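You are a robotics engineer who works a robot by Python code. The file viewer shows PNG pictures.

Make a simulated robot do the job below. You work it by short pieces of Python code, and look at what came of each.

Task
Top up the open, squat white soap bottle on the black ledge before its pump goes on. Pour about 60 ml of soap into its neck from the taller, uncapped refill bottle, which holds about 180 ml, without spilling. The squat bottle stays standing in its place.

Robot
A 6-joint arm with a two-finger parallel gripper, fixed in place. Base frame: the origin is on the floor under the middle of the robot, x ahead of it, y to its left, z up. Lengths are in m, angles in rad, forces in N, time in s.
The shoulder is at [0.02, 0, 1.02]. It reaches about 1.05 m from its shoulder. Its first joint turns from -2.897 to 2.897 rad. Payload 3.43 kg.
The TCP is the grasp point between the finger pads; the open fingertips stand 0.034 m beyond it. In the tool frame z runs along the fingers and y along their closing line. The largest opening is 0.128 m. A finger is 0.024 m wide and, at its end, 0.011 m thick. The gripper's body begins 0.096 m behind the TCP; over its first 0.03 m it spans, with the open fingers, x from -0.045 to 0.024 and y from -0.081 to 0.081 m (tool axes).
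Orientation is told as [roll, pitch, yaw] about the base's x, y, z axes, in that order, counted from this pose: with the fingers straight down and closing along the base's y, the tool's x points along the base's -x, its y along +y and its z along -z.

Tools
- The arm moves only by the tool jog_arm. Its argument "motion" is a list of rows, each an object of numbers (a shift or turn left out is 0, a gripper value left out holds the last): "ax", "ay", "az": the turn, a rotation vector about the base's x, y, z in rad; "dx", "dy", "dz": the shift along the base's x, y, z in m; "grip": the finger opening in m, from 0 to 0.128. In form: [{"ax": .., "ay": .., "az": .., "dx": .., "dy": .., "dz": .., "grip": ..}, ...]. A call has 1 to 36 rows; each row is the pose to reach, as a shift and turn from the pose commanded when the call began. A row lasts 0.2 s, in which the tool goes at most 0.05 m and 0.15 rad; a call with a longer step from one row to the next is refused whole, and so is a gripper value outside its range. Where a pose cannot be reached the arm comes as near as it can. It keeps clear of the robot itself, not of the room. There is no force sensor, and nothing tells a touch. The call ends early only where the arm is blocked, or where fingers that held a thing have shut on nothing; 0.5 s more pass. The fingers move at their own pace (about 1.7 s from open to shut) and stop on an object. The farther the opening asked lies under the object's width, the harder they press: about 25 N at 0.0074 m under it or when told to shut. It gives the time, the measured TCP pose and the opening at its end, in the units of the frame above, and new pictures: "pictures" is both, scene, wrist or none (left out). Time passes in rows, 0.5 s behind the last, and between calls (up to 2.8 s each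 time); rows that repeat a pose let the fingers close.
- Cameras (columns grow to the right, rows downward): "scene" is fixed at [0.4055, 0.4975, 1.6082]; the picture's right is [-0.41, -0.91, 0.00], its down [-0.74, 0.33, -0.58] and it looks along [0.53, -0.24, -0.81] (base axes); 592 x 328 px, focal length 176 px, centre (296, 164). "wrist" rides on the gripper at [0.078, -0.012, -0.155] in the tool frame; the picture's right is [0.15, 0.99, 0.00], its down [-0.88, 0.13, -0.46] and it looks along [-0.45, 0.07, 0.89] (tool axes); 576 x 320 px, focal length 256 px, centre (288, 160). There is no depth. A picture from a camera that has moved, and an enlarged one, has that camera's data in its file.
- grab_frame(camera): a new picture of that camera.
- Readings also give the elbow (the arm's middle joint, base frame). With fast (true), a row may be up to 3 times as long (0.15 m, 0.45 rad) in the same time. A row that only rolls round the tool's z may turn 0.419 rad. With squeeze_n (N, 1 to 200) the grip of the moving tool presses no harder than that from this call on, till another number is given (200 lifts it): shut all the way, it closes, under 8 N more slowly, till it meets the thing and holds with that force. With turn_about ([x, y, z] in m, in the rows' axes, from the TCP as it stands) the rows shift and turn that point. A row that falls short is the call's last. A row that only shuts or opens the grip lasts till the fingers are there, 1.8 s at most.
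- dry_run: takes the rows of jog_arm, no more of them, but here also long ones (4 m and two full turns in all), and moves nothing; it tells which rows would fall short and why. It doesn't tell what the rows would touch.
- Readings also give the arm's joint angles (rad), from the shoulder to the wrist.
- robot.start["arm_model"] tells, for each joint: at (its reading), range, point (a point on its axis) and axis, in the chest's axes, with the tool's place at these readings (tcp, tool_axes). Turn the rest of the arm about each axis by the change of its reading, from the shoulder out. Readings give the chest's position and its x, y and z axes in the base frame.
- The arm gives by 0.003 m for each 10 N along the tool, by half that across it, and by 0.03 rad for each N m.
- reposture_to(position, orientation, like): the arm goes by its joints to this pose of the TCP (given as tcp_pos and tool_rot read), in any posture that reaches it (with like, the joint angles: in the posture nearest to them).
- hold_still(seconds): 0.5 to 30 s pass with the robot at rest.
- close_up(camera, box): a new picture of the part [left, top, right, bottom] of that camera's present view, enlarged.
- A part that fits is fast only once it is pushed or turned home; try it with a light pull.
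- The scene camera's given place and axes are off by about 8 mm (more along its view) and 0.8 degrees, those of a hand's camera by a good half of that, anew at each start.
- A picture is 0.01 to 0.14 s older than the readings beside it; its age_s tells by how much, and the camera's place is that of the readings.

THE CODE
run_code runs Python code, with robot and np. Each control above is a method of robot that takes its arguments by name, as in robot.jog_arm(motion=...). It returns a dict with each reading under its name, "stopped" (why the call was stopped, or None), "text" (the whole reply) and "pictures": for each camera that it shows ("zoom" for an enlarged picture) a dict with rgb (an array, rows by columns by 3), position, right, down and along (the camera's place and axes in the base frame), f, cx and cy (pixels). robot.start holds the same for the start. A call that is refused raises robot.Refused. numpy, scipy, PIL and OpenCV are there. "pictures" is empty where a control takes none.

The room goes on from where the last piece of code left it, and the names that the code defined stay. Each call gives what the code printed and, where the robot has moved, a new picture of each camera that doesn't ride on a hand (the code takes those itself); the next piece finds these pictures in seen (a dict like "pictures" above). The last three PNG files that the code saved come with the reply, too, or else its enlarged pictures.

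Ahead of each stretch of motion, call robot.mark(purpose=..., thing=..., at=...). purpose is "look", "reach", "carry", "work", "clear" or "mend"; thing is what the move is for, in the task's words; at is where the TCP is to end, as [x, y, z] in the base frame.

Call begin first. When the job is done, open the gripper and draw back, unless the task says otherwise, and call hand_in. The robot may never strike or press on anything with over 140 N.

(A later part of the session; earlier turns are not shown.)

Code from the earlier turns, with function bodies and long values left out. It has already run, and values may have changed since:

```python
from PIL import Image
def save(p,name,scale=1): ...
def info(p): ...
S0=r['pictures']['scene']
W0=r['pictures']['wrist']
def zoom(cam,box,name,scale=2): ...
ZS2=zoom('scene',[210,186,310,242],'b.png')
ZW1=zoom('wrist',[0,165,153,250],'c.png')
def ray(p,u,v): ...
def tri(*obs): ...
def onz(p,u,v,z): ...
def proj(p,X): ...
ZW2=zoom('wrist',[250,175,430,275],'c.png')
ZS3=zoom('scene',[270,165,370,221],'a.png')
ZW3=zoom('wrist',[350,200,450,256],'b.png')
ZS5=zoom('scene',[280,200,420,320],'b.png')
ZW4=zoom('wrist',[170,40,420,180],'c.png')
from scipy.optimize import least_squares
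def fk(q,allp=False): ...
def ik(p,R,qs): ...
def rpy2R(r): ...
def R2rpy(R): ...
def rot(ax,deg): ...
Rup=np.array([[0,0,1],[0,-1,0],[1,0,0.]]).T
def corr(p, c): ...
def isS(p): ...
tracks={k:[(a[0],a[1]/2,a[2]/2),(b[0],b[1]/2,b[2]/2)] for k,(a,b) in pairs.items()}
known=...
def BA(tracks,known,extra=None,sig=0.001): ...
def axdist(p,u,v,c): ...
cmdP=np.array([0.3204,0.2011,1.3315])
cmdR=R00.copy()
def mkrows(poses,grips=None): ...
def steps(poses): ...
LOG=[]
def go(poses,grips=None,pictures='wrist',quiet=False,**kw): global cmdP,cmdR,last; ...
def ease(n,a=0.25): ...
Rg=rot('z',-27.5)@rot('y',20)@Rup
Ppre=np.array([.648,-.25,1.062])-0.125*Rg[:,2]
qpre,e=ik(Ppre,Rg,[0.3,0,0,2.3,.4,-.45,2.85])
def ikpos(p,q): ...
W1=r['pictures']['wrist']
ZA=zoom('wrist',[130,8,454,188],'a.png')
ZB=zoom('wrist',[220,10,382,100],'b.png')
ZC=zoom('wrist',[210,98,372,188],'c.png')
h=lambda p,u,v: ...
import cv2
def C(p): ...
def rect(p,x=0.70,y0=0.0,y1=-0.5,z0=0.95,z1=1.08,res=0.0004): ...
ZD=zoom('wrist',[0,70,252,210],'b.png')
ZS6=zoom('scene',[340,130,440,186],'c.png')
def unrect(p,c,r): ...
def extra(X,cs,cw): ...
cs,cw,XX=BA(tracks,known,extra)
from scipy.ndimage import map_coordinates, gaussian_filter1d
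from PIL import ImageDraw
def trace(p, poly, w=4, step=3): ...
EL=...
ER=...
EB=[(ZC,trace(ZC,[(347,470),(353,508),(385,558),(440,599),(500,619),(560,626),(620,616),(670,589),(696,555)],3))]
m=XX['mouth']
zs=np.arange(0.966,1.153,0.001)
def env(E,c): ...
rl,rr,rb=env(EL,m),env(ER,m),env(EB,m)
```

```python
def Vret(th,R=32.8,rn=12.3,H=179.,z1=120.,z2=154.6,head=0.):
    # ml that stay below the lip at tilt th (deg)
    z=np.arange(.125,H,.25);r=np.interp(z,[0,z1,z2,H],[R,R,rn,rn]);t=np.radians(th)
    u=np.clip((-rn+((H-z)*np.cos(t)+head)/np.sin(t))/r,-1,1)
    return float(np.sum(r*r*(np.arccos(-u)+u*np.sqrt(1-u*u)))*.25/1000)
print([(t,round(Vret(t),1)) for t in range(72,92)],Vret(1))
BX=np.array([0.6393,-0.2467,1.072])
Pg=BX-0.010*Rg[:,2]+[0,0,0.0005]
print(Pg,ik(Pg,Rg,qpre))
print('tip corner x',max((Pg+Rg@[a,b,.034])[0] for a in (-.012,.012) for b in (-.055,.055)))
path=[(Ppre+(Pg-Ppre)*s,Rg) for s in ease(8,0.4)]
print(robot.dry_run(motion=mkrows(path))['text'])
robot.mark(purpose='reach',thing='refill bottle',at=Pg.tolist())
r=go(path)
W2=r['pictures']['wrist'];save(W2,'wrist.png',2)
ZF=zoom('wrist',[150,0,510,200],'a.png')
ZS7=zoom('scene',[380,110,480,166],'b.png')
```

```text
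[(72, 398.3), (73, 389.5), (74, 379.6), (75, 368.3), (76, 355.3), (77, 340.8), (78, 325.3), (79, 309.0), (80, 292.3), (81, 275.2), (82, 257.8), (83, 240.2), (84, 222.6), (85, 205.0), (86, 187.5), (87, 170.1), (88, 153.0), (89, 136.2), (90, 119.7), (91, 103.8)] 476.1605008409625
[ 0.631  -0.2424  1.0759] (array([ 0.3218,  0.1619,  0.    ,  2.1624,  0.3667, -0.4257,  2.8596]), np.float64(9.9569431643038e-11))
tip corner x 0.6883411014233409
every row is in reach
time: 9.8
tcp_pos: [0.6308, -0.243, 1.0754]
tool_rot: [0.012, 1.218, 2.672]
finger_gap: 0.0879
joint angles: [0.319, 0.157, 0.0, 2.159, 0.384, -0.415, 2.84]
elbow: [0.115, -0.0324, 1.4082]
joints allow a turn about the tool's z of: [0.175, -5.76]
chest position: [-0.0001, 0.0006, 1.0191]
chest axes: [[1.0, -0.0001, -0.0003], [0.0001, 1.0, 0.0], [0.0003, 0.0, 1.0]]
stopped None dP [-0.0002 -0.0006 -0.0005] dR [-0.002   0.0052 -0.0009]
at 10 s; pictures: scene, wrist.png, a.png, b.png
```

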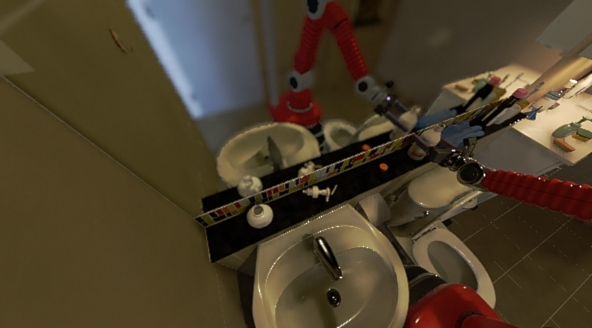

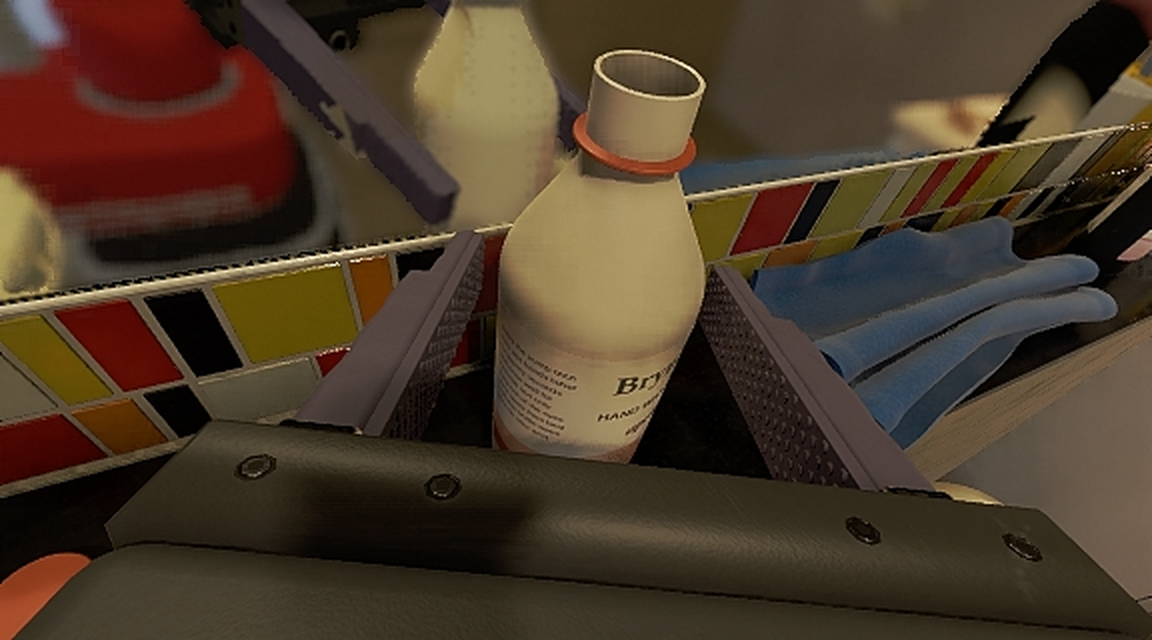

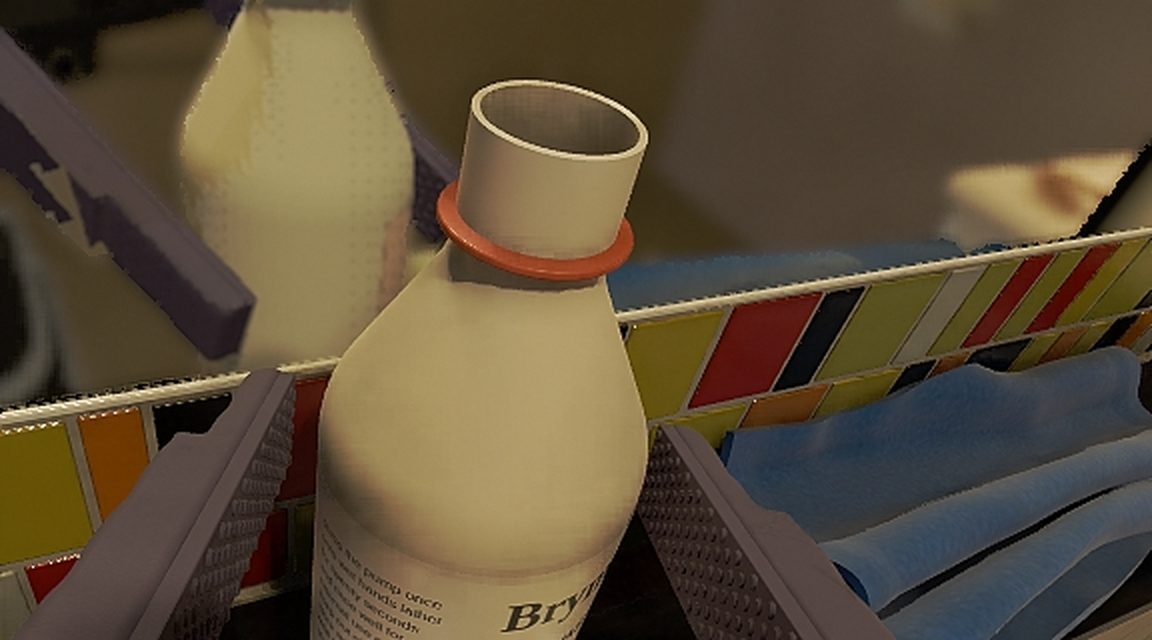

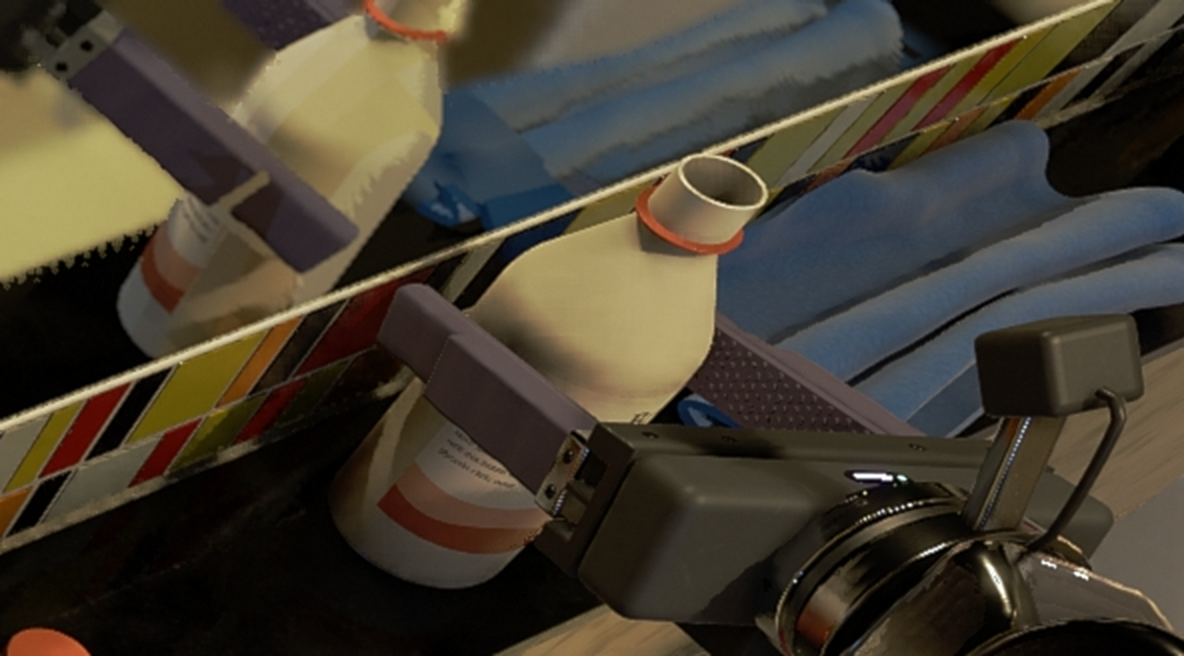

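```python
print(proj(C(ZF),XX['mouth'])*2,proj(C(ZF),XX['B'])*2,proj(C(ZF),XX['once'])*2)
BOXM=[262,10,388,80];BOXL=[230,165,356,235]
RM0=zoom('wrist',BOXM,'a.png');RL0=zoom('wrist',BOXL,'b.png')
rgrasp=last
r=go([(cmdP,cmdR)],[0.0],squeeze_n=22)
W3=r['pictures']['wrist']
RM1=zoom('wrist',BOXM,'a.png');RL1=zoom('wrist',BOXL,'b.png')
Image.fromarray(np.vstack([np.hstack([RM0['rgb'],RL0['rgb']]),np.hstack([RM1['rgb'],RL1['rgb']])])).save('a.png')
ZS8=zoom('scene',[380,110,480,166],'b.png');save(W3,'wrist.png',2)
```

```text
[558.8346 126.6159] [501.9302 635.9571] [438.755  608.1363]
time: 11.9
tcp_pos: [0.632, -0.243, 1.0766]
tool_rot: [-0.001, 1.222, 2.66]
finger_gap: 0.0672
joint angles: [0.319, 0.155, 0.0, 2.162, 0.375, -0.421, 2.854]
elbow: [0.115, -0.0324, 1.4082]
joints allow a turn about the tool's z of: [0.175, -5.76]
chest position: [-0.0001, 0.0006, 1.0191]
chest axes: [[1.0, 0.0, -0.0003], [0.0, 1.0, 0.0], [0.0003, 0.0, 1.0]]
stopped None dP [ 0.001  -0.0006  0.0007] dR [ 0.0002 -0.0004 -0.0007]
at 12 s; pictures: scene, a.png, b.png, wrist.png
```

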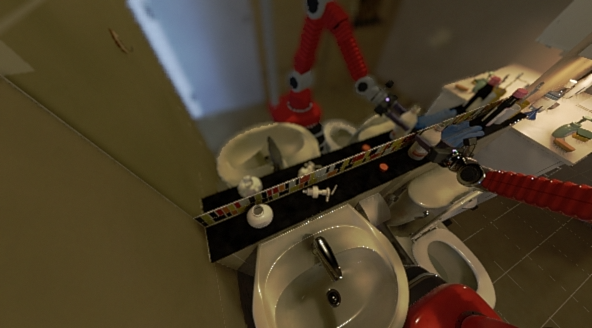

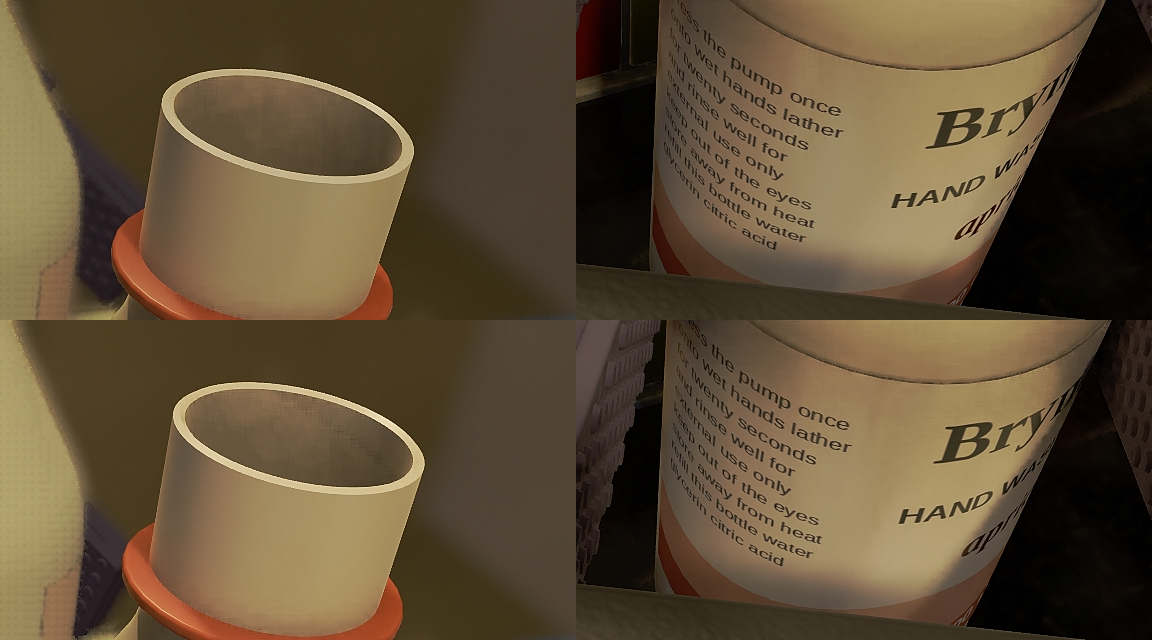

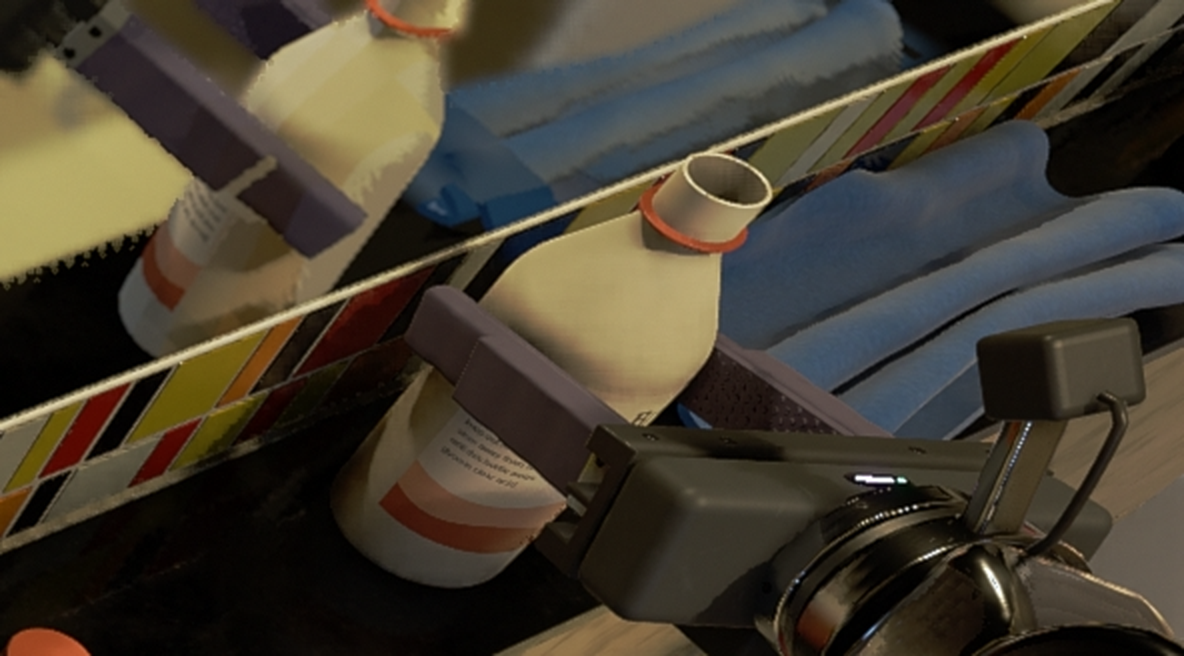

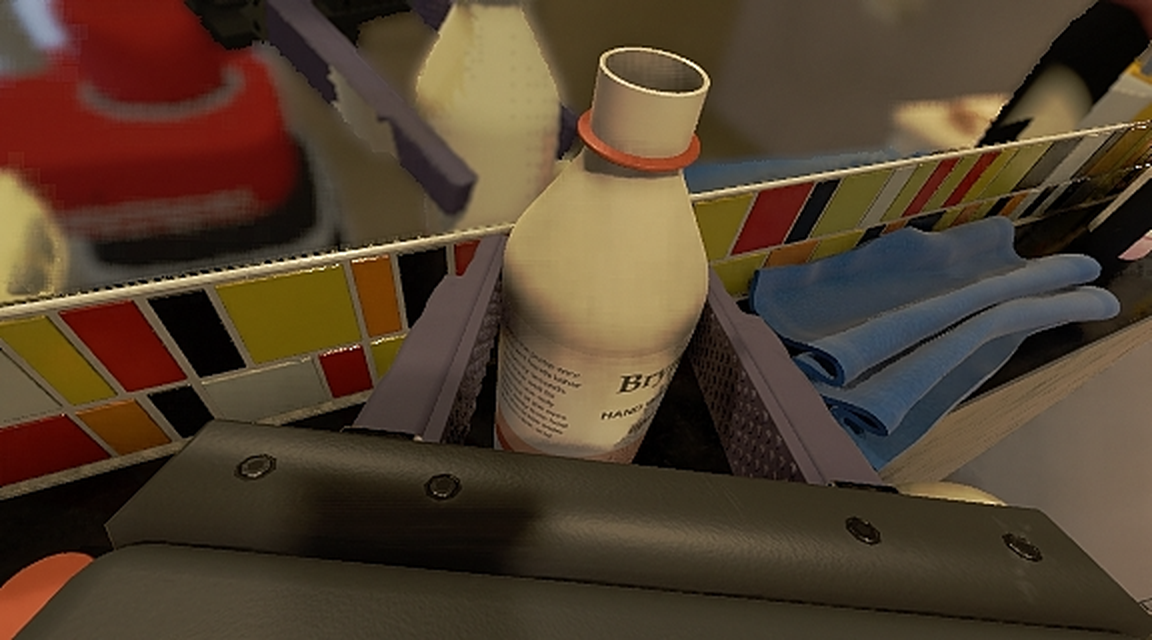

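```python
# bottle frame in tool frame
def camtool(r,p):
    R=rpy2R(r['tool_rot']);return R.T@(p['position']-r['tcp_pos']),R.T@np.array([p['right'],p['down'],p['along']]).T
for rr_,p in ((robot.start,W0),(LOG[0][2],W1),(LOG[1][2],W2),(LOG[2][2],W3)): a,b=camtool(rr_,p);print(a,b.T.ravel())
for z in (1.06,1.065,1.07,1.075,1.08):
    print(z,onz(C(ZS2),566/2,284/2,z), np.linalg.norm(onz(C(ZS2),500/2,292/2,z)-onz(C(ZS2),633/2,276/2,z)))
print('neck base front',tri((C(ZS2),590/2,359/2),(C(ZW3),645/2,448/2)))
print('side wall',onz(C(S0),515/2.5,570/2.5,.97),onz(C(S0),528/2.5,656/2.5,.97))
print('tap',tri((C(ZS5),540/2,425/2),(C(ZW4),862/2,325/2)),tri((C(ZS5),430/2,200/2),(C(ZW4),785/2,560/2)))
print('pump collar',tri((C(ZS3),540/2,315/2),(C(ZW2),365/2,290/2)))
```

```text
[ 0.0793 -0.0116 -0.1552] [ 0.1472  0.9891 -0.0013 -0.8806  0.1303 -0.4556 -0.4505  0.0683  0.8903]
[ 0.0776 -0.0104 -0.1537] [ 0.1469  0.9891  0.001  -0.8799  0.1311 -0.4565 -0.4518  0.0663  0.8897]
[ 0.0794 -0.0113 -0.1551] [ 0.146   0.9893 -0.0008 -0.8802  0.1294 -0.4567 -0.4516  0.0674  0.8896]
[ 0.0771 -0.0121 -0.1556] [ 0.1458  0.9893 -0.     -0.8804  0.1296 -0.4561 -0.4512  0.0666  0.8899]
1.06 [0.6426 0.5061 1.06  ] 0.03588575035623672
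1.065 [0.6404 0.506  1.065 ] 0.035555859300559496
1.07 [0.6382 0.5059 1.07  ] 0.0352259682448824
1.075 [0.636  0.5058 1.075 ] 0.03489607718920514
1.08 [0.6338 0.5057 1.08  ] 0.03456618613352791
neck base front (array([0.6235, 0.5062, 1.0539]), [0.0011, 0.0011])
side wall [0.6944 0.6916 0.97  ] [0.5787 0.6925 0.97  ]
tap (array([0.3737, 0.3452, 0.9728]), [0.0004, 0.0004]) (array([0.5022, 0.3412, 0.9622]), [0.0029, 0.0029])
pump collar (array([0.6469, 0.2865, 1.0013]), [0.001, 0.001])
at 12 s; pictures: none, as the robot has not moved
```

```python
from scipy.interpolate import BSpline
NK=np.array([0.639,0.506,1.068])
mouth_t=Rg.T@(XX['mouth']+[0,-0.0008,0]-Pg);axis_t=Rg.T@[0,0,1.];print(mouth_t,axis_t)
def Rp(th,yaw=0.): return rot('z',yaw)@rot('x',-th)@rot('y',20)@Rup
def pose_mouth(M,th,yaw=0.):
    R=Rp(th,yaw);return (np.array(M)-R@mouth_t,R)
def spline(ctrl,n=400):
    ctrl=np.array(ctrl);k=min(3,len(ctrl)-1);t=np.r_[[0]*k,np.linspace(0,1,len(ctrl)-k+1),[1]*k]
    P=BSpline(t,ctrl,k)(np.linspace(0,1,n));L=np.r_[0,np.cumsum(np.linalg.norm(np.diff(P,axis=0),axis=1))]
    return lambda s:np.array([np.interp(s*L[-1],L,P[:,i]) for i in range(3)])
def sm(s,a=0,b=1): s=np.clip((s-a)/(b-a),0,1);return s*s*(3-2*s)
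def bottle_pts(p,R):
    a=R@axis_t;M=p+R@mouth_t;e1=R[:,1];e2=np.cross(a,e1);ph=np.linspace(0,2*np.pi,36,endpoint=False)
    ds=np.r_[np.linspace(0,.182,40),.018];rs=np.interp(ds,[0,.0245,.059,.182],[.0136,.0136,.034,.034]);rs[-1]=.0165
    return np.concatenate([M-a*d+r*(np.outer(np.cos(ph),e1)+np.outer(np.sin(ph),e2)) for d,r in zip(ds,rs)])
def report(path,q,every=2):
    for i,(p,R) in enumerate(path):
        q,e=ik(p,R,q);B=bottle_pts(p,R);lo=B[B[:,2].argmin()]
        tip=max((p+R@[a,b,.034])[0] for a in (-.012,.012) for b in (-.046,.046))
        body=min((p+R@[a,b,c])[2] for a in (-.045,.03) for b in (-.085,.085) for c in (-.096,-.16))
        if i%every==0 or i==len(path)-1: print(i,p,'tilt %.0f'%np.degrees(np.arccos(min(1,(R@axis_t)[2]))),'low',lo,'xmax %.3f tip %.3f body %.3f'%(B[:,0].max(),tip,body),np.round(q[4:],2))
Pe,Re=pose_mouth(NK+[0,-0.006,0.05],74)
sp=spline([Pg,Pg+[-.003,0,.045],[.612,-.17,1.16],[.612,.15,1.175],[.625,.36,1.145],Pe])
path=[(sp(s),Rp(74*sm(s,.3,1.0),-27.5*(1-sm(s,.1,.8)))) for s in ease(28,.33)]
print(steps(path));report(path,np.array(last['joint angles']))
print(robot.dry_run(motion=mkrows(path))['text'])
```

```text
[ 0.0737  0.0008 -0.0165] [ 0.9397  0.     -0.342 ]
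(np.float64(0.03553068434773979), 0.14038997869540676)
0 [ 0.6309 -0.2423  1.0775] tilt 0 low [ 0.6235 -0.2777  0.9703] xmax 0.673 tip 0.684 body 1.068 [ 0.37 -0.42  2.86]
2 [ 0.6293 -0.24    1.0944] tilt 0 low [ 0.6219 -0.2753  0.9873] xmax 0.672 tip 0.683 body 1.085 [ 0.42 -0.38  2.81]
4 [ 0.6243 -0.2178  1.1249] tilt 0 low [ 0.6169 -0.2532  1.0177] xmax 0.667 tip 0.677 body 1.115 [ 0.63 -0.34  2.61]
6 [ 0.6181 -0.1654  1.1464] tilt 0 low [ 0.611  -0.2008  1.0393] xmax 0.660 tip 0.671 body 1.137 [ 0.96 -0.37  2.32]
8 [ 0.6144 -0.0979  1.158 ] tilt 0 low [ 0.6091 -0.1336  1.0509] xmax 0.657 tip 0.666 body 1.149 [ 1.17 -0.42  2.16]
10 [ 0.613  -0.0272  1.1642] tilt 1 low [ 0.6325 -0.0011  1.0565] xmax 0.656 tip 0.662 body 1.153 [ 1.28 -0.47  2.05]
12 [0.6131 0.0438 1.1668] tilt 9 low [0.6265 0.0575 1.0558] xmax 0.657 tip 0.659 body 1.144 [ 1.37 -0.56  1.86]
14 [0.6143 0.1149 1.1663] tilt 21 low [0.6228 0.1054 1.0544] xmax 0.659 tip 0.656 body 1.126 [ 1.43 -0.69  1.64]
16 [0.6165 0.1858 1.1628] tilt 37 low [0.6241 0.1481 1.057 ] xmax 0.661 tip 0.655 body 1.105 [ 1.44 -0.84  1.42]
18 [0.6195 0.2564 1.1554] tilt 52 low [0.6288 0.1927 1.063 ] xmax 0.663 tip 0.656 body 1.083 [ 1.44 -0.99  1.2 ]
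20 [0.623  0.3236 1.1421] tilt 64 low [0.6328 0.2415 1.0657] xmax 0.667 tip 0.659 body 1.061 [ 1.45 -1.14  1.02]
22 [0.6262 0.3779 1.1241] tilt 71 low [0.6359 0.2871 1.0583] xmax 0.670 tip 0.662 body 1.041 [ 1.46 -1.22  0.9 ]
24 [0.6283 0.4125 1.1068] tilt 74 low [0.638  0.319  1.0448] xmax 0.672 tip 0.664 body 1.023 [ 1.48 -1.26  0.86]
26 [0.6292 0.427  1.0975] tilt 74 low [0.6389 0.3332 1.036 ] xmax 0.673 tip 0.665 body 1.013 [ 1.48 -1.27  0.85]
27 [0.6293 0.4282 1.0966] tilt 74 low [0.639  0.3344 1.0352] xmax 0.673 tip 0.665 body 1.012 [ 1.48 -1.27  0.85]
every row is in reach
at 12 s; pictures: scene
```

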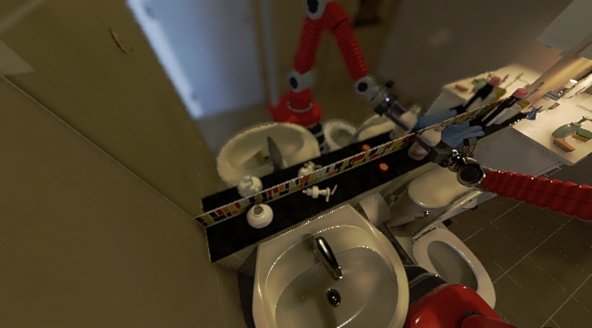

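```python
Pe,Re=pose_mouth(NK+[0,-0.008,0.06],68)
sp=spline([Pg,Pg+[-.003,0,.045],[.612,-.17,1.155],[.612,.15,1.17],[.625,.37,1.15],Pe])
path=[(sp(s),Rp(68*sm(s,.35,1.0),-27.5*(1-sm(s,.1,.8)))) for s in ease(30,.33)]
print(steps(path));report(path,np.array(last['joint angles']),3)
assert steps(path)[1]<.15
print(robot.dry_run(motion=mkrows(path))['text'])
robot.mark(purpose='carry',thing='refill bottle',at=Pe.tolist())
r=go(path)
W4=r['pictures']['wrist'];save(W4,'wrist.png',2)
RM2=zoom('wrist',BOXM,'a.png');RL2=zoom('wrist',BOXL,'b.png')
ZG=zoom('wrist',[130,0,382,140],'a.png')
ZS9=zoom('scene',[210,176,310,232],'b.png')
```

```text
(np.float64(0.0331127846128612), 0.12884584614835765)
0 [ 0.6309 -0.2423  1.0772] tilt 0 low [ 0.6235 -0.2777  0.9701] xmax 0.673 tip 0.684 body 1.068 [ 0.37 -0.42  2.86]
3 [ 0.6279 -0.2354  1.105 ] tilt 0 low [ 0.6205 -0.2708  0.9979] xmax 0.670 tip 0.681 body 1.096 [ 0.47 -0.36  2.76]
6 [ 0.6192 -0.1781  1.1402] tilt 0 low [ 0.612  -0.2135  1.0331] xmax 0.662 tip 0.672 body 1.131 [ 0.89 -0.36  2.39]
9 [ 0.614  -0.0846  1.1552] tilt 0 low [ 0.6091 -0.1203  1.0481] xmax 0.657 tip 0.665 body 1.146 [ 1.17 -0.44  2.16]
12 [0.6129 0.0145 1.1616] tilt 2 low [0.6307 0.041  1.0537] xmax 0.656 tip 0.660 body 1.150 [ 1.29 -0.5   2.05]
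15 [0.6142 0.1138 1.1631] tilt 15 low [0.6246 0.1172 1.051 ] xmax 0.658 tip 0.656 body 1.132 [ 1.4  -0.64  1.76]
18 [0.6174 0.2131 1.16  ] tilt 35 low [0.6259 0.1779 1.0534] xmax 0.661 tip 0.655 body 1.103 [ 1.45 -0.84  1.43]
21 [0.622  0.3103 1.1487] tilt 55 low [0.6317 0.2414 1.0603] xmax 0.666 tip 0.658 body 1.073 [ 1.48 -1.07  1.13]
24 [0.6264 0.3871 1.1254] tilt 66 low [0.6362 0.3029 1.0513] xmax 0.670 tip 0.662 body 1.044 [ 1.5  -1.2   0.96]
27 [0.6289 0.4239 1.1033] tilt 68 low [0.6386 0.3371 1.0323] xmax 0.673 tip 0.665 body 1.021 [ 1.51 -1.24  0.92]
29 [0.6293 0.4289 1.0992] tilt 68 low [0.639  0.342  1.0283] xmax 0.673 tip 0.665 body 1.017 [ 1.51 -1.24  0.92]
every row is in reach
time: 18.2
tcp_pos: [0.628, 0.4287, 1.0987]
tool_rot: [1.437, 0.363, -1.943]
finger_gap: 0.0672
joint angles: [-0.939, 0.641, 0.0, 1.499, 1.51, -1.243, 0.927]
elbow: [0.1806, 0.2183, 1.318]
joints allow a turn about the tool's z of: [2.094, -3.84]
chest position: [-0.0, 0.0007, 1.0191]
chest axes: [[1.0, 0.0, -0.0004], [0.0, 1.0, -0.0001], [0.0004, 0.0001, 1.0]]
stopped None dP [-0.0013 -0.0002 -0.0005] dR [ 0.0019 -0.0043  0.0006]
at 18 s; pictures: scene, wrist.png, a.png, b.png
```

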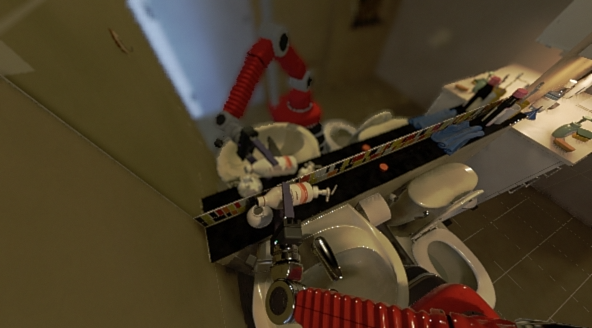

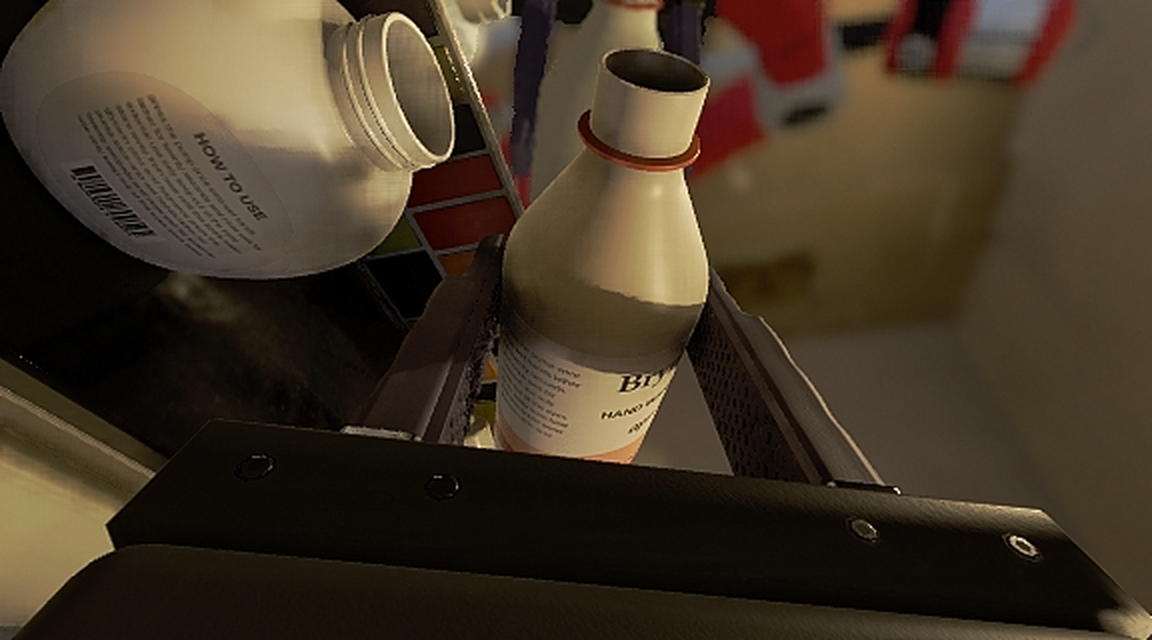

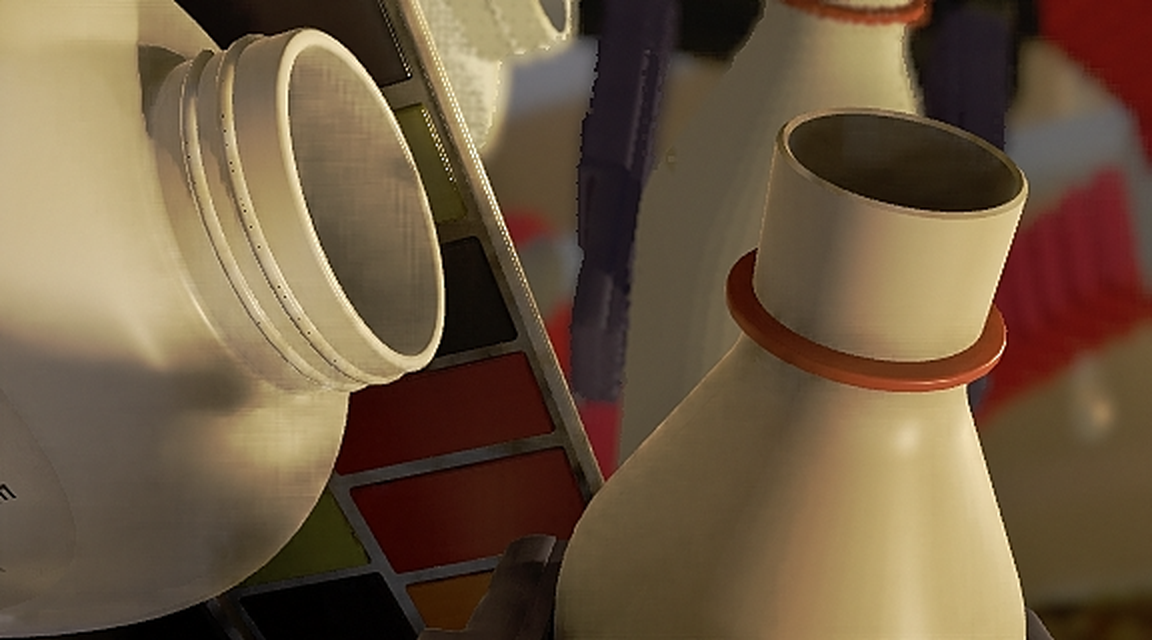

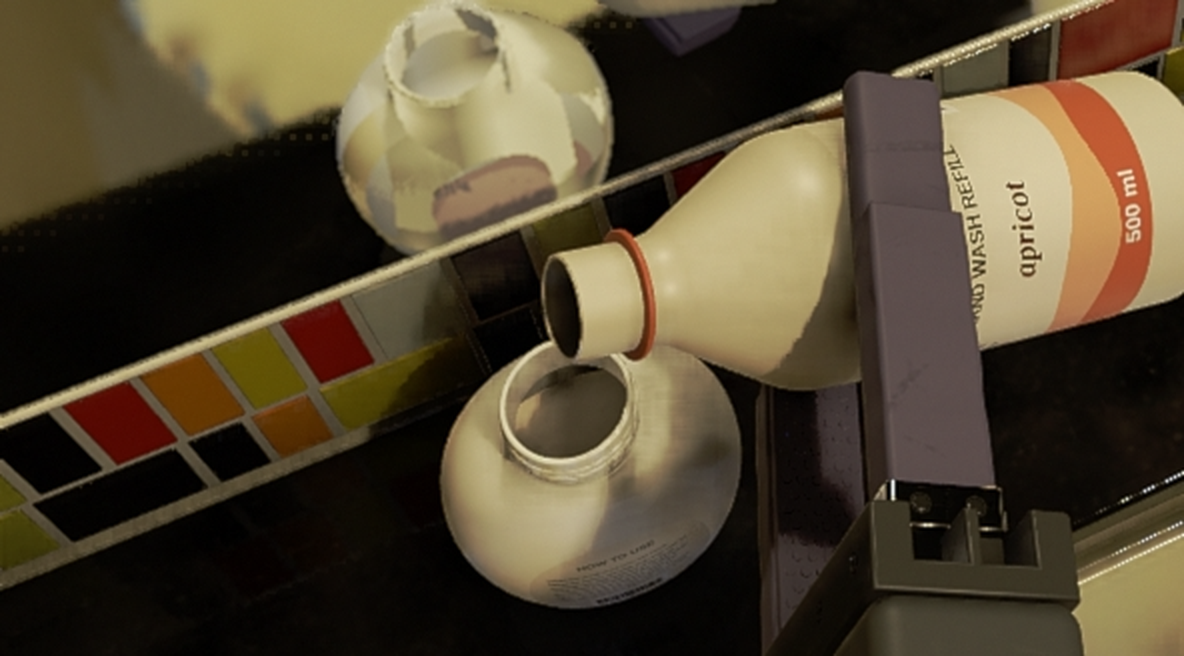

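```python
def fitcircle(p,pts,n,c0,r0=None):
    # fit a 3D circle with normal n to rays
    def f(x):
        out=[]
        for pp,P in zip(p,pts):
            for u,v in P:
                o,d=ray(C(pp),u,v);X=o+d*((x[:3]-o)@n)/(d@n);out.append(np.linalg.norm(X-x[:3])-x[3])
        return np.array(out)
    s=least_squares(f,np.r_[c0,r0]);return s.x,np.std(s.fun)
print('neck',tri((C(ZG),359/2,201/2),(C(ZS9),566/2,401/2)),tri((C(ZG),366/2,201/2),(C(ZS9),566/2,401/2)))
print('mouth',tri((C(ZG),902/2,159/2),(C(ZS9),561/2,306/2)),cmdP+cmdR@mouth_t)
print(fitcircle([ZG,ZS9],[np.array([(308,29),(276,90),(290,200),(330,300),(365,347),(412,370),(445,290),(432,195),(395,115),(350,50)])/2,np.array([(500,405),(520,450),(560,465),(605,450),(633,400),(625,360),(520,358)])/2],np.array([0,0,1.]),NK,.0175))
tracks['H'].append(h(W4,199,137));tracks['E'].append(h(W4,261,216))
print(tri(*[(C(p),u,v) for p,u,v in tracks['H']]),tri(*[(C(p),u,v) for p,u,v in tracks['E']]))
def grad(p):
    g=cv2.GaussianBlur(np.log(p['rgb'].astype(np.float32).mean(2)+10),(0,0),1.2);return np.hypot(cv2.Sobel(g,cv2.CV_32F,1,0),cv2.Sobel(g,cv2.CV_32F,0,1))
def shift(a,b,box,s=20):
    A,B=grad(a),grad(b);x0,y0,x1,y1=box
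    m=cv2.matchTemplate(B[y0-s:y1+s,x0-s:x1+s],A[y0:y1,x0:x1],cv2.TM_CCOEFF_NORMED);j,i=np.unravel_index(m.argmax(),m.shape)
    sub=lambda l,c,r:(l-r)/(2*(l-2*c+r))
    return np.array([i-s+sub(*m[j,i-1:i+2]),j-s+sub(*m[j-1:j+2,i])]),float(m.max())
for nm,(a,b) in {'closed':(RM1,RL1),'tilted':(RM2,RL2)}.items():
    print(nm,shift(RM0,a,(150,60,420,190)),shift(RL0,b,(345,100,410,155)),shift(RL0,b,(120,195,240,255)),shift(RL0,b,(180,80,275,140)))
Image.fromarray(np.vstack([np.hstack([RM1['rgb'],RL1['rgb']]),np.hstack([RM2['rgb'],RL2['rgb']])])).save('a.png')
ZH=zoom('wrist',[0,0,261,145],'b.png')
ZN1=zoom('scene',[243,201,275,219],'c.png')
```

```text
neck (array([0.6396, 0.5067, 1.0679]), [0.0008, 0.0008]) (array([0.6392, 0.5067, 1.0688]), [0.0008, 0.0008])
mouth (array([0.6371, 0.4987, 1.1273]), [0.0003, 0.0003]) [0.639 0.498 1.128]
(array([0.6393, 0.5059, 1.0693, 0.0183]), np.float64(0.0007218520934109262))
(array([0.6073, 0.5187, 1.0329]), [0.0007, 0.0006, 0.0006]) (array([0.6068, 0.4982, 1.0317]), [0.0011, 0.0003, 0.0009])
closed (array([10.7575, -7.1747]), 0.8102431893348694) (array([ 7.9609, -5.2566]), 0.970539391040802) (array([ 7.0645, -4.0989]), 0.9785704612731934) (array([ 8.0792, -5.6996]), 0.968549370765686)
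tilted (array([10.6828, -8.9073]), 0.536889374256134) (array([ 8.1507, -6.0101]), 0.964347243309021) (array([ 7.1075, -4.8893]), 0.9506247639656067) (array([ 8.1236, -6.4437]), 0.921891987323761)
at 18 s; pictures: a.png, b.png, c.png
```

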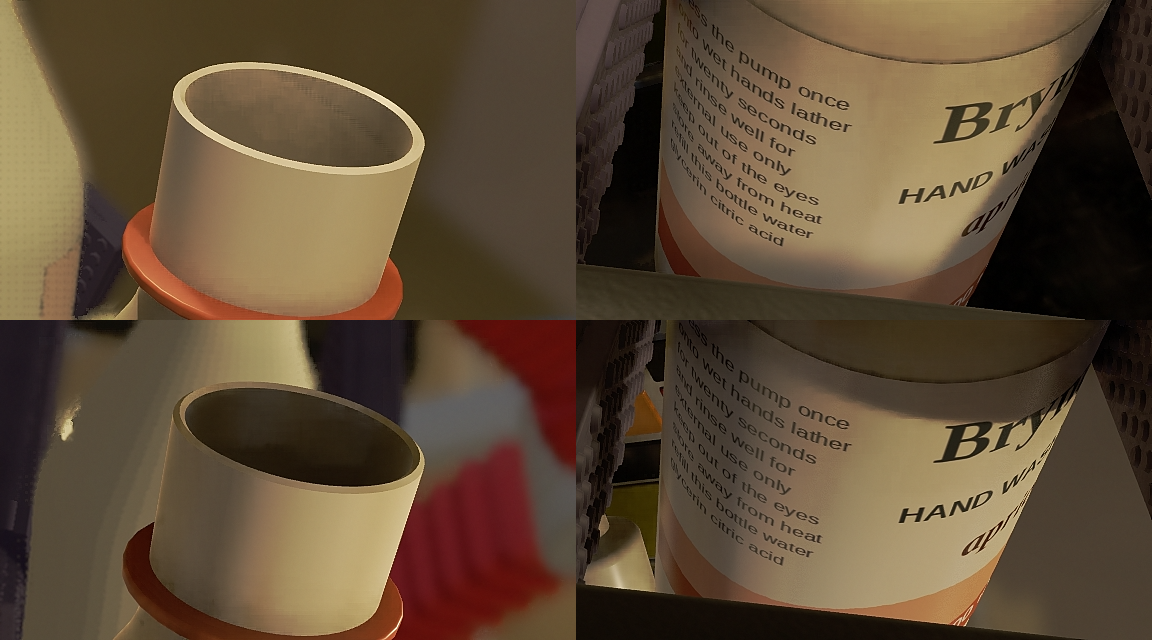

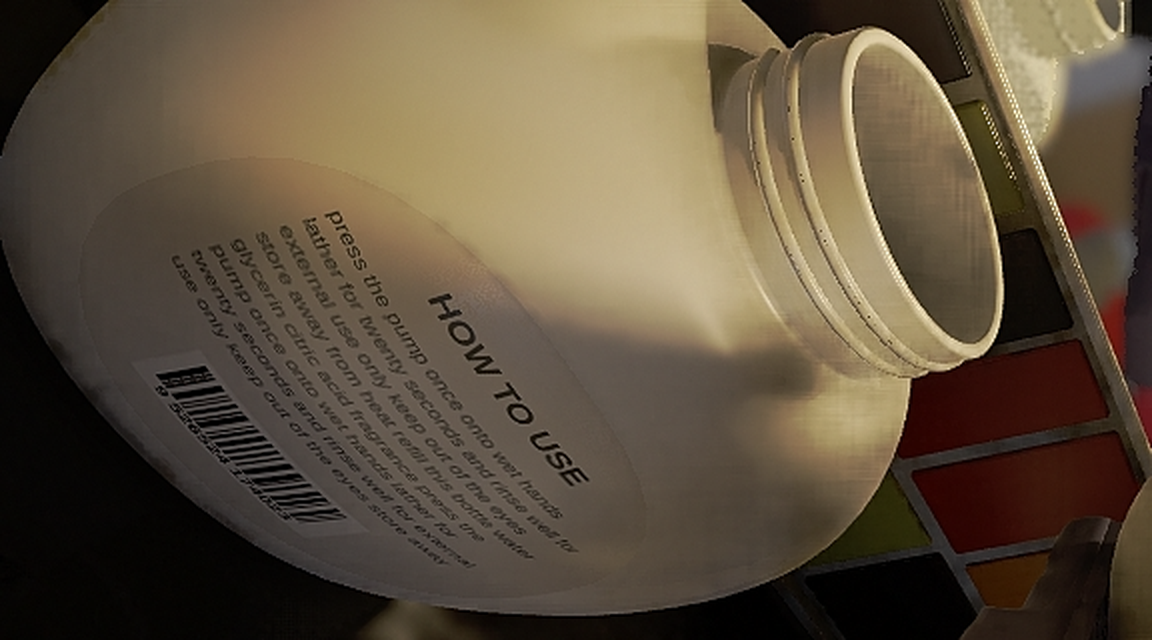

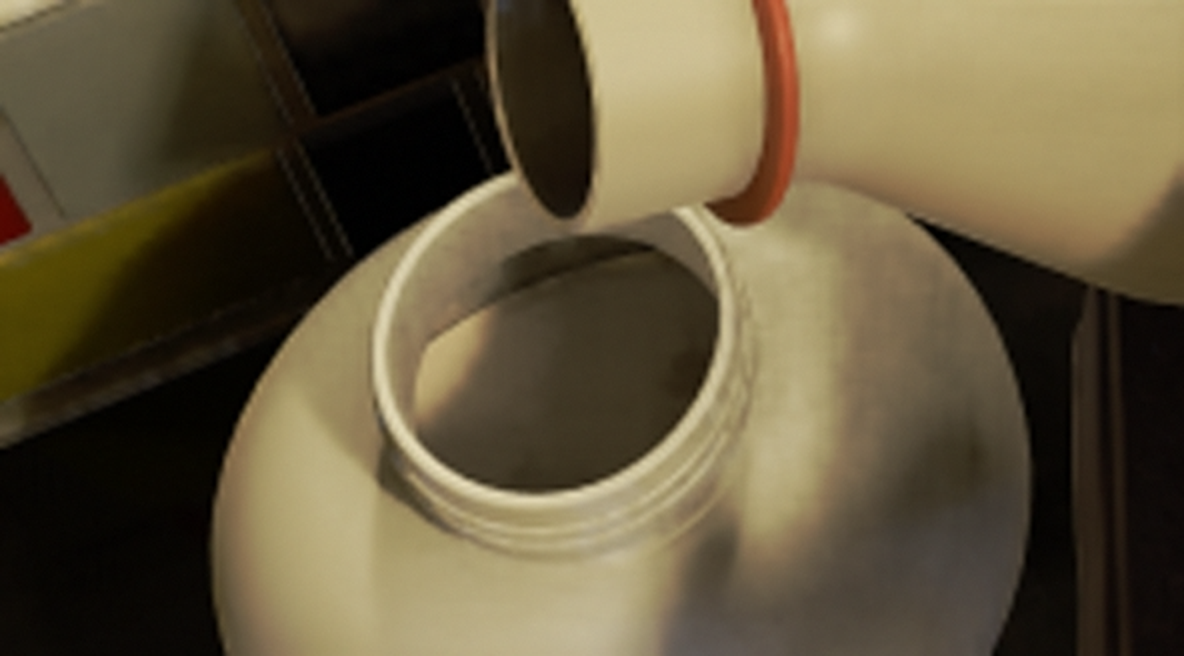

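```python
NK=np.array([0.6393,0.5063,1.069])
mouth_t2=cmdR.T@(np.array([0.6373,0.4987,1.1273])-cmdP)
lip_t=mouth_t2+np.array([0,-0.0136,0])
def pose_lip(L,th): R=Rp(th);return (np.array(L)-R@lip_t,R)
LIP=NK+[0,-0.004,0.011]
L0=cmdP+cmdR@lip_t;print(L0,LIP)
path=[pose_lip(L0+(LIP-L0)*s,68+11*s) for s in ease(9,.4)]
report(path,np.array(last['joint angles']))
robot.mark(purpose='work',thing='pour soap from the refill bottle into the squat bottle',at=pose_lip(LIP,90)[0].tolist())
r=go(path);TH=79.
BOXP=[240,0,366,70]
def tilt_meas(r): return float(np.degrees(np.arccos((rpy2R(r['tool_rot'])@axis_t)[2])))
print(tilt_meas(r))
save(r['pictures']['wrist'],'wrist.png',2)
P79=zoom('wrist',BOXP,'a.png');S79=zoom('scene',[235,195,285,223],'b.png')
```

```text
[0.6373 0.5038 1.1147] [0.6393 0.5023 1.08  ]
0 [0.6293 0.4287 1.0988] tilt 68 low [0.639  0.3416 1.0282] xmax 0.673 tip 0.665 body 1.016 [ 1.51 -1.24  0.92]
2 [0.6298 0.4278 1.0942] tilt 71 low [0.6395 0.3376 1.0275] xmax 0.674 tip 0.666 body 1.011 [ 1.5  -1.26  0.9 ]
4 [0.6304 0.4267 1.0875] tilt 74 low [0.6402 0.3325 1.0267] xmax 0.674 tip 0.666 body 1.003 [ 1.47 -1.27  0.87]
6 [0.631  0.426  1.0814] tilt 78 low [0.6408 0.3283 1.0262] xmax 0.675 tip 0.667 body 0.996 [ 1.46 -1.29  0.83]
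8 [0.6313 0.4258 1.0791] tilt 79 low [0.641  0.327  1.0261] xmax 0.675 tip 0.667 body 0.994 [ 1.45 -1.3   0.82]
time: 20.3
tcp_pos: [0.6314, 0.4243, 1.0794]
tool_rot: [1.505, 0.179, -1.924]
finger_gap: 0.0672
joint angles: [-0.935, 0.689, 0.0, 1.515, 1.445, -1.295, 0.82]
elbow: [0.1865, 0.2306, 1.302]
joints allow a turn about the tool's z of: [2.094, -3.84]
chest position: [-0.0, 0.0007, 1.0191]
chest axes: [[1.0, 0.0, -0.0004], [0.0, 1.0, -0.0001], [0.0004, 0.0001, 1.0]]
stopped None dP [ 0.0001 -0.0015  0.0003] dR [-0.0014 -0.0001  0.0018]
79.08011021016914
at 21 s; pictures: scene, wrist.png, a.png, b.png
```

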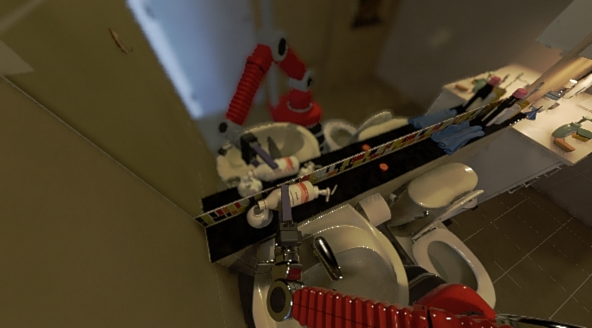

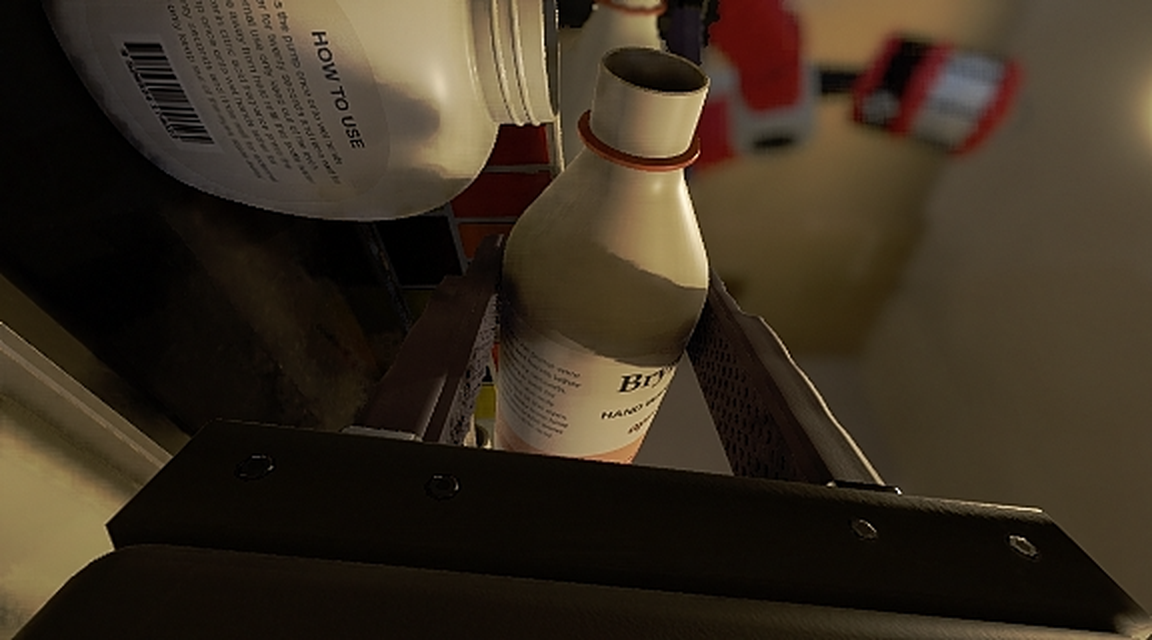

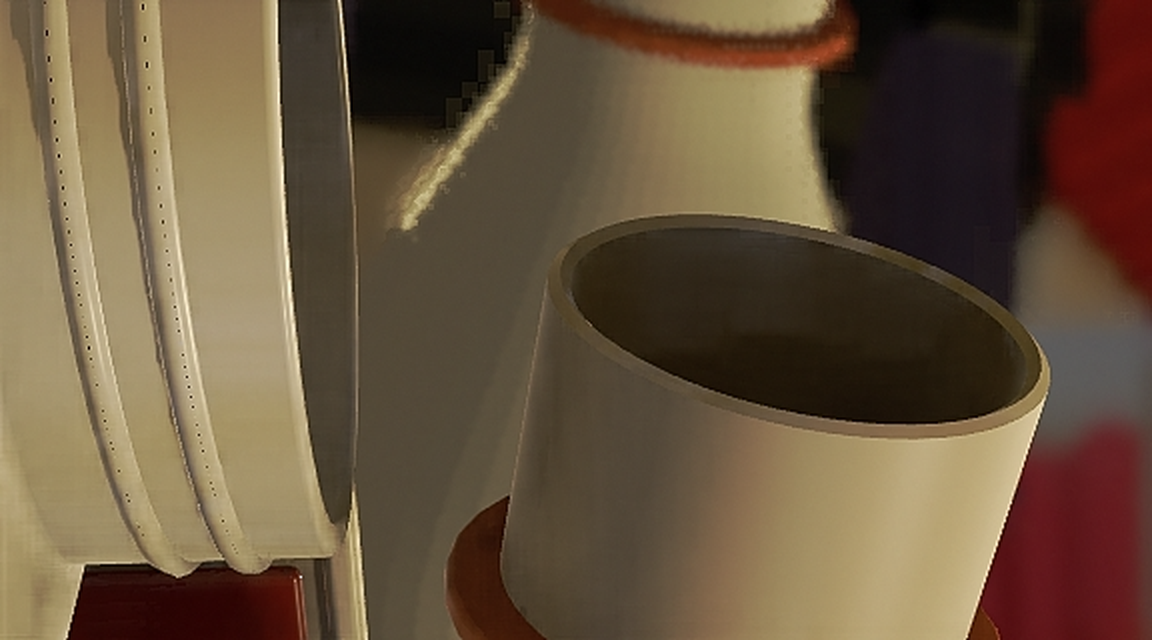

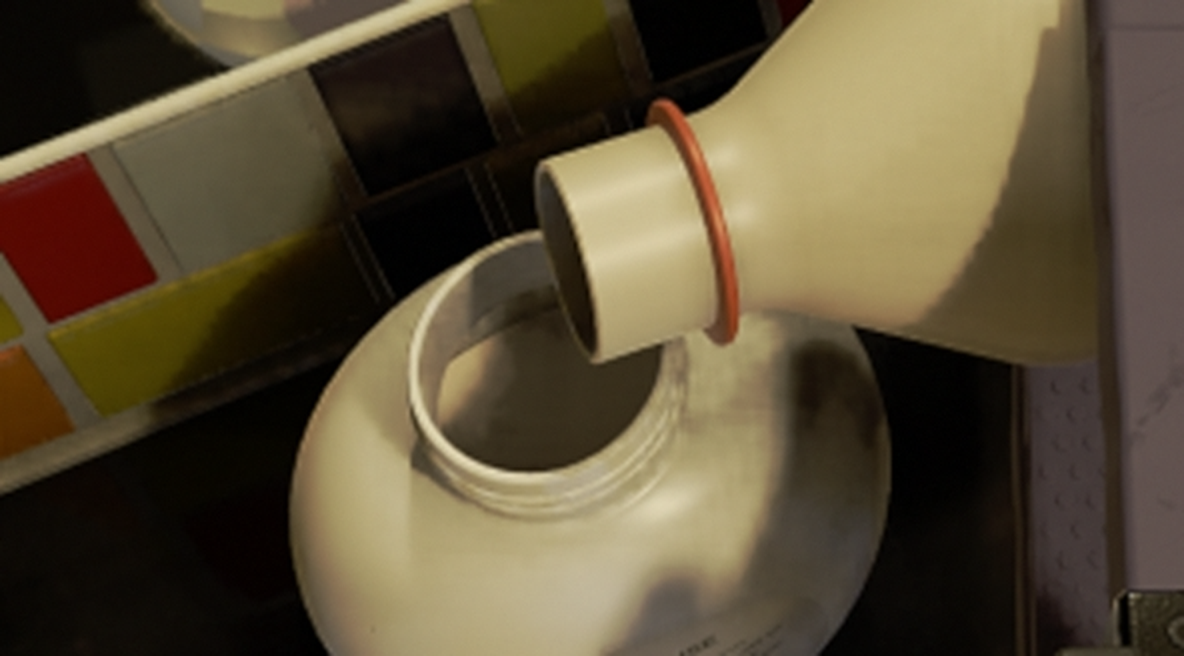

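```python
print('mouth',tri((C(P79),798/2,318/2),(C(S79),567/2,262/2)),cmdP+cmdR@mouth_t2)
ph=np.linspace(0,2*np.pi,60)
im=Image.fromarray(P79['rgb']).resize((1152,640),Image.LANCZOS);d=ImageDraw.Draw(im)
d.line([tuple(x) for x in proj(C(P79),NK+.0178*np.c_[np.cos(ph),np.sin(ph),0*ph])*2],fill=(0,255,255))
d.line([tuple(x) for x in proj(C(P79),[NK,NK+[0,0,.011]])*2],fill=(255,0,255));im.save('a.png')
W5=last['pictures']['wrist']
ZI=zoom('wrist',[10,0,226,120],'b.png')
ZS10=zoom('scene',[235,200,285,232],'c.png')
```

```text
mouth (array([0.6384, 0.4984, 1.0946]), [0.0002, 0.0002]) [0.6393 0.4997 1.0934]
at 21 s; pictures: a.png, b.png, c.png
```

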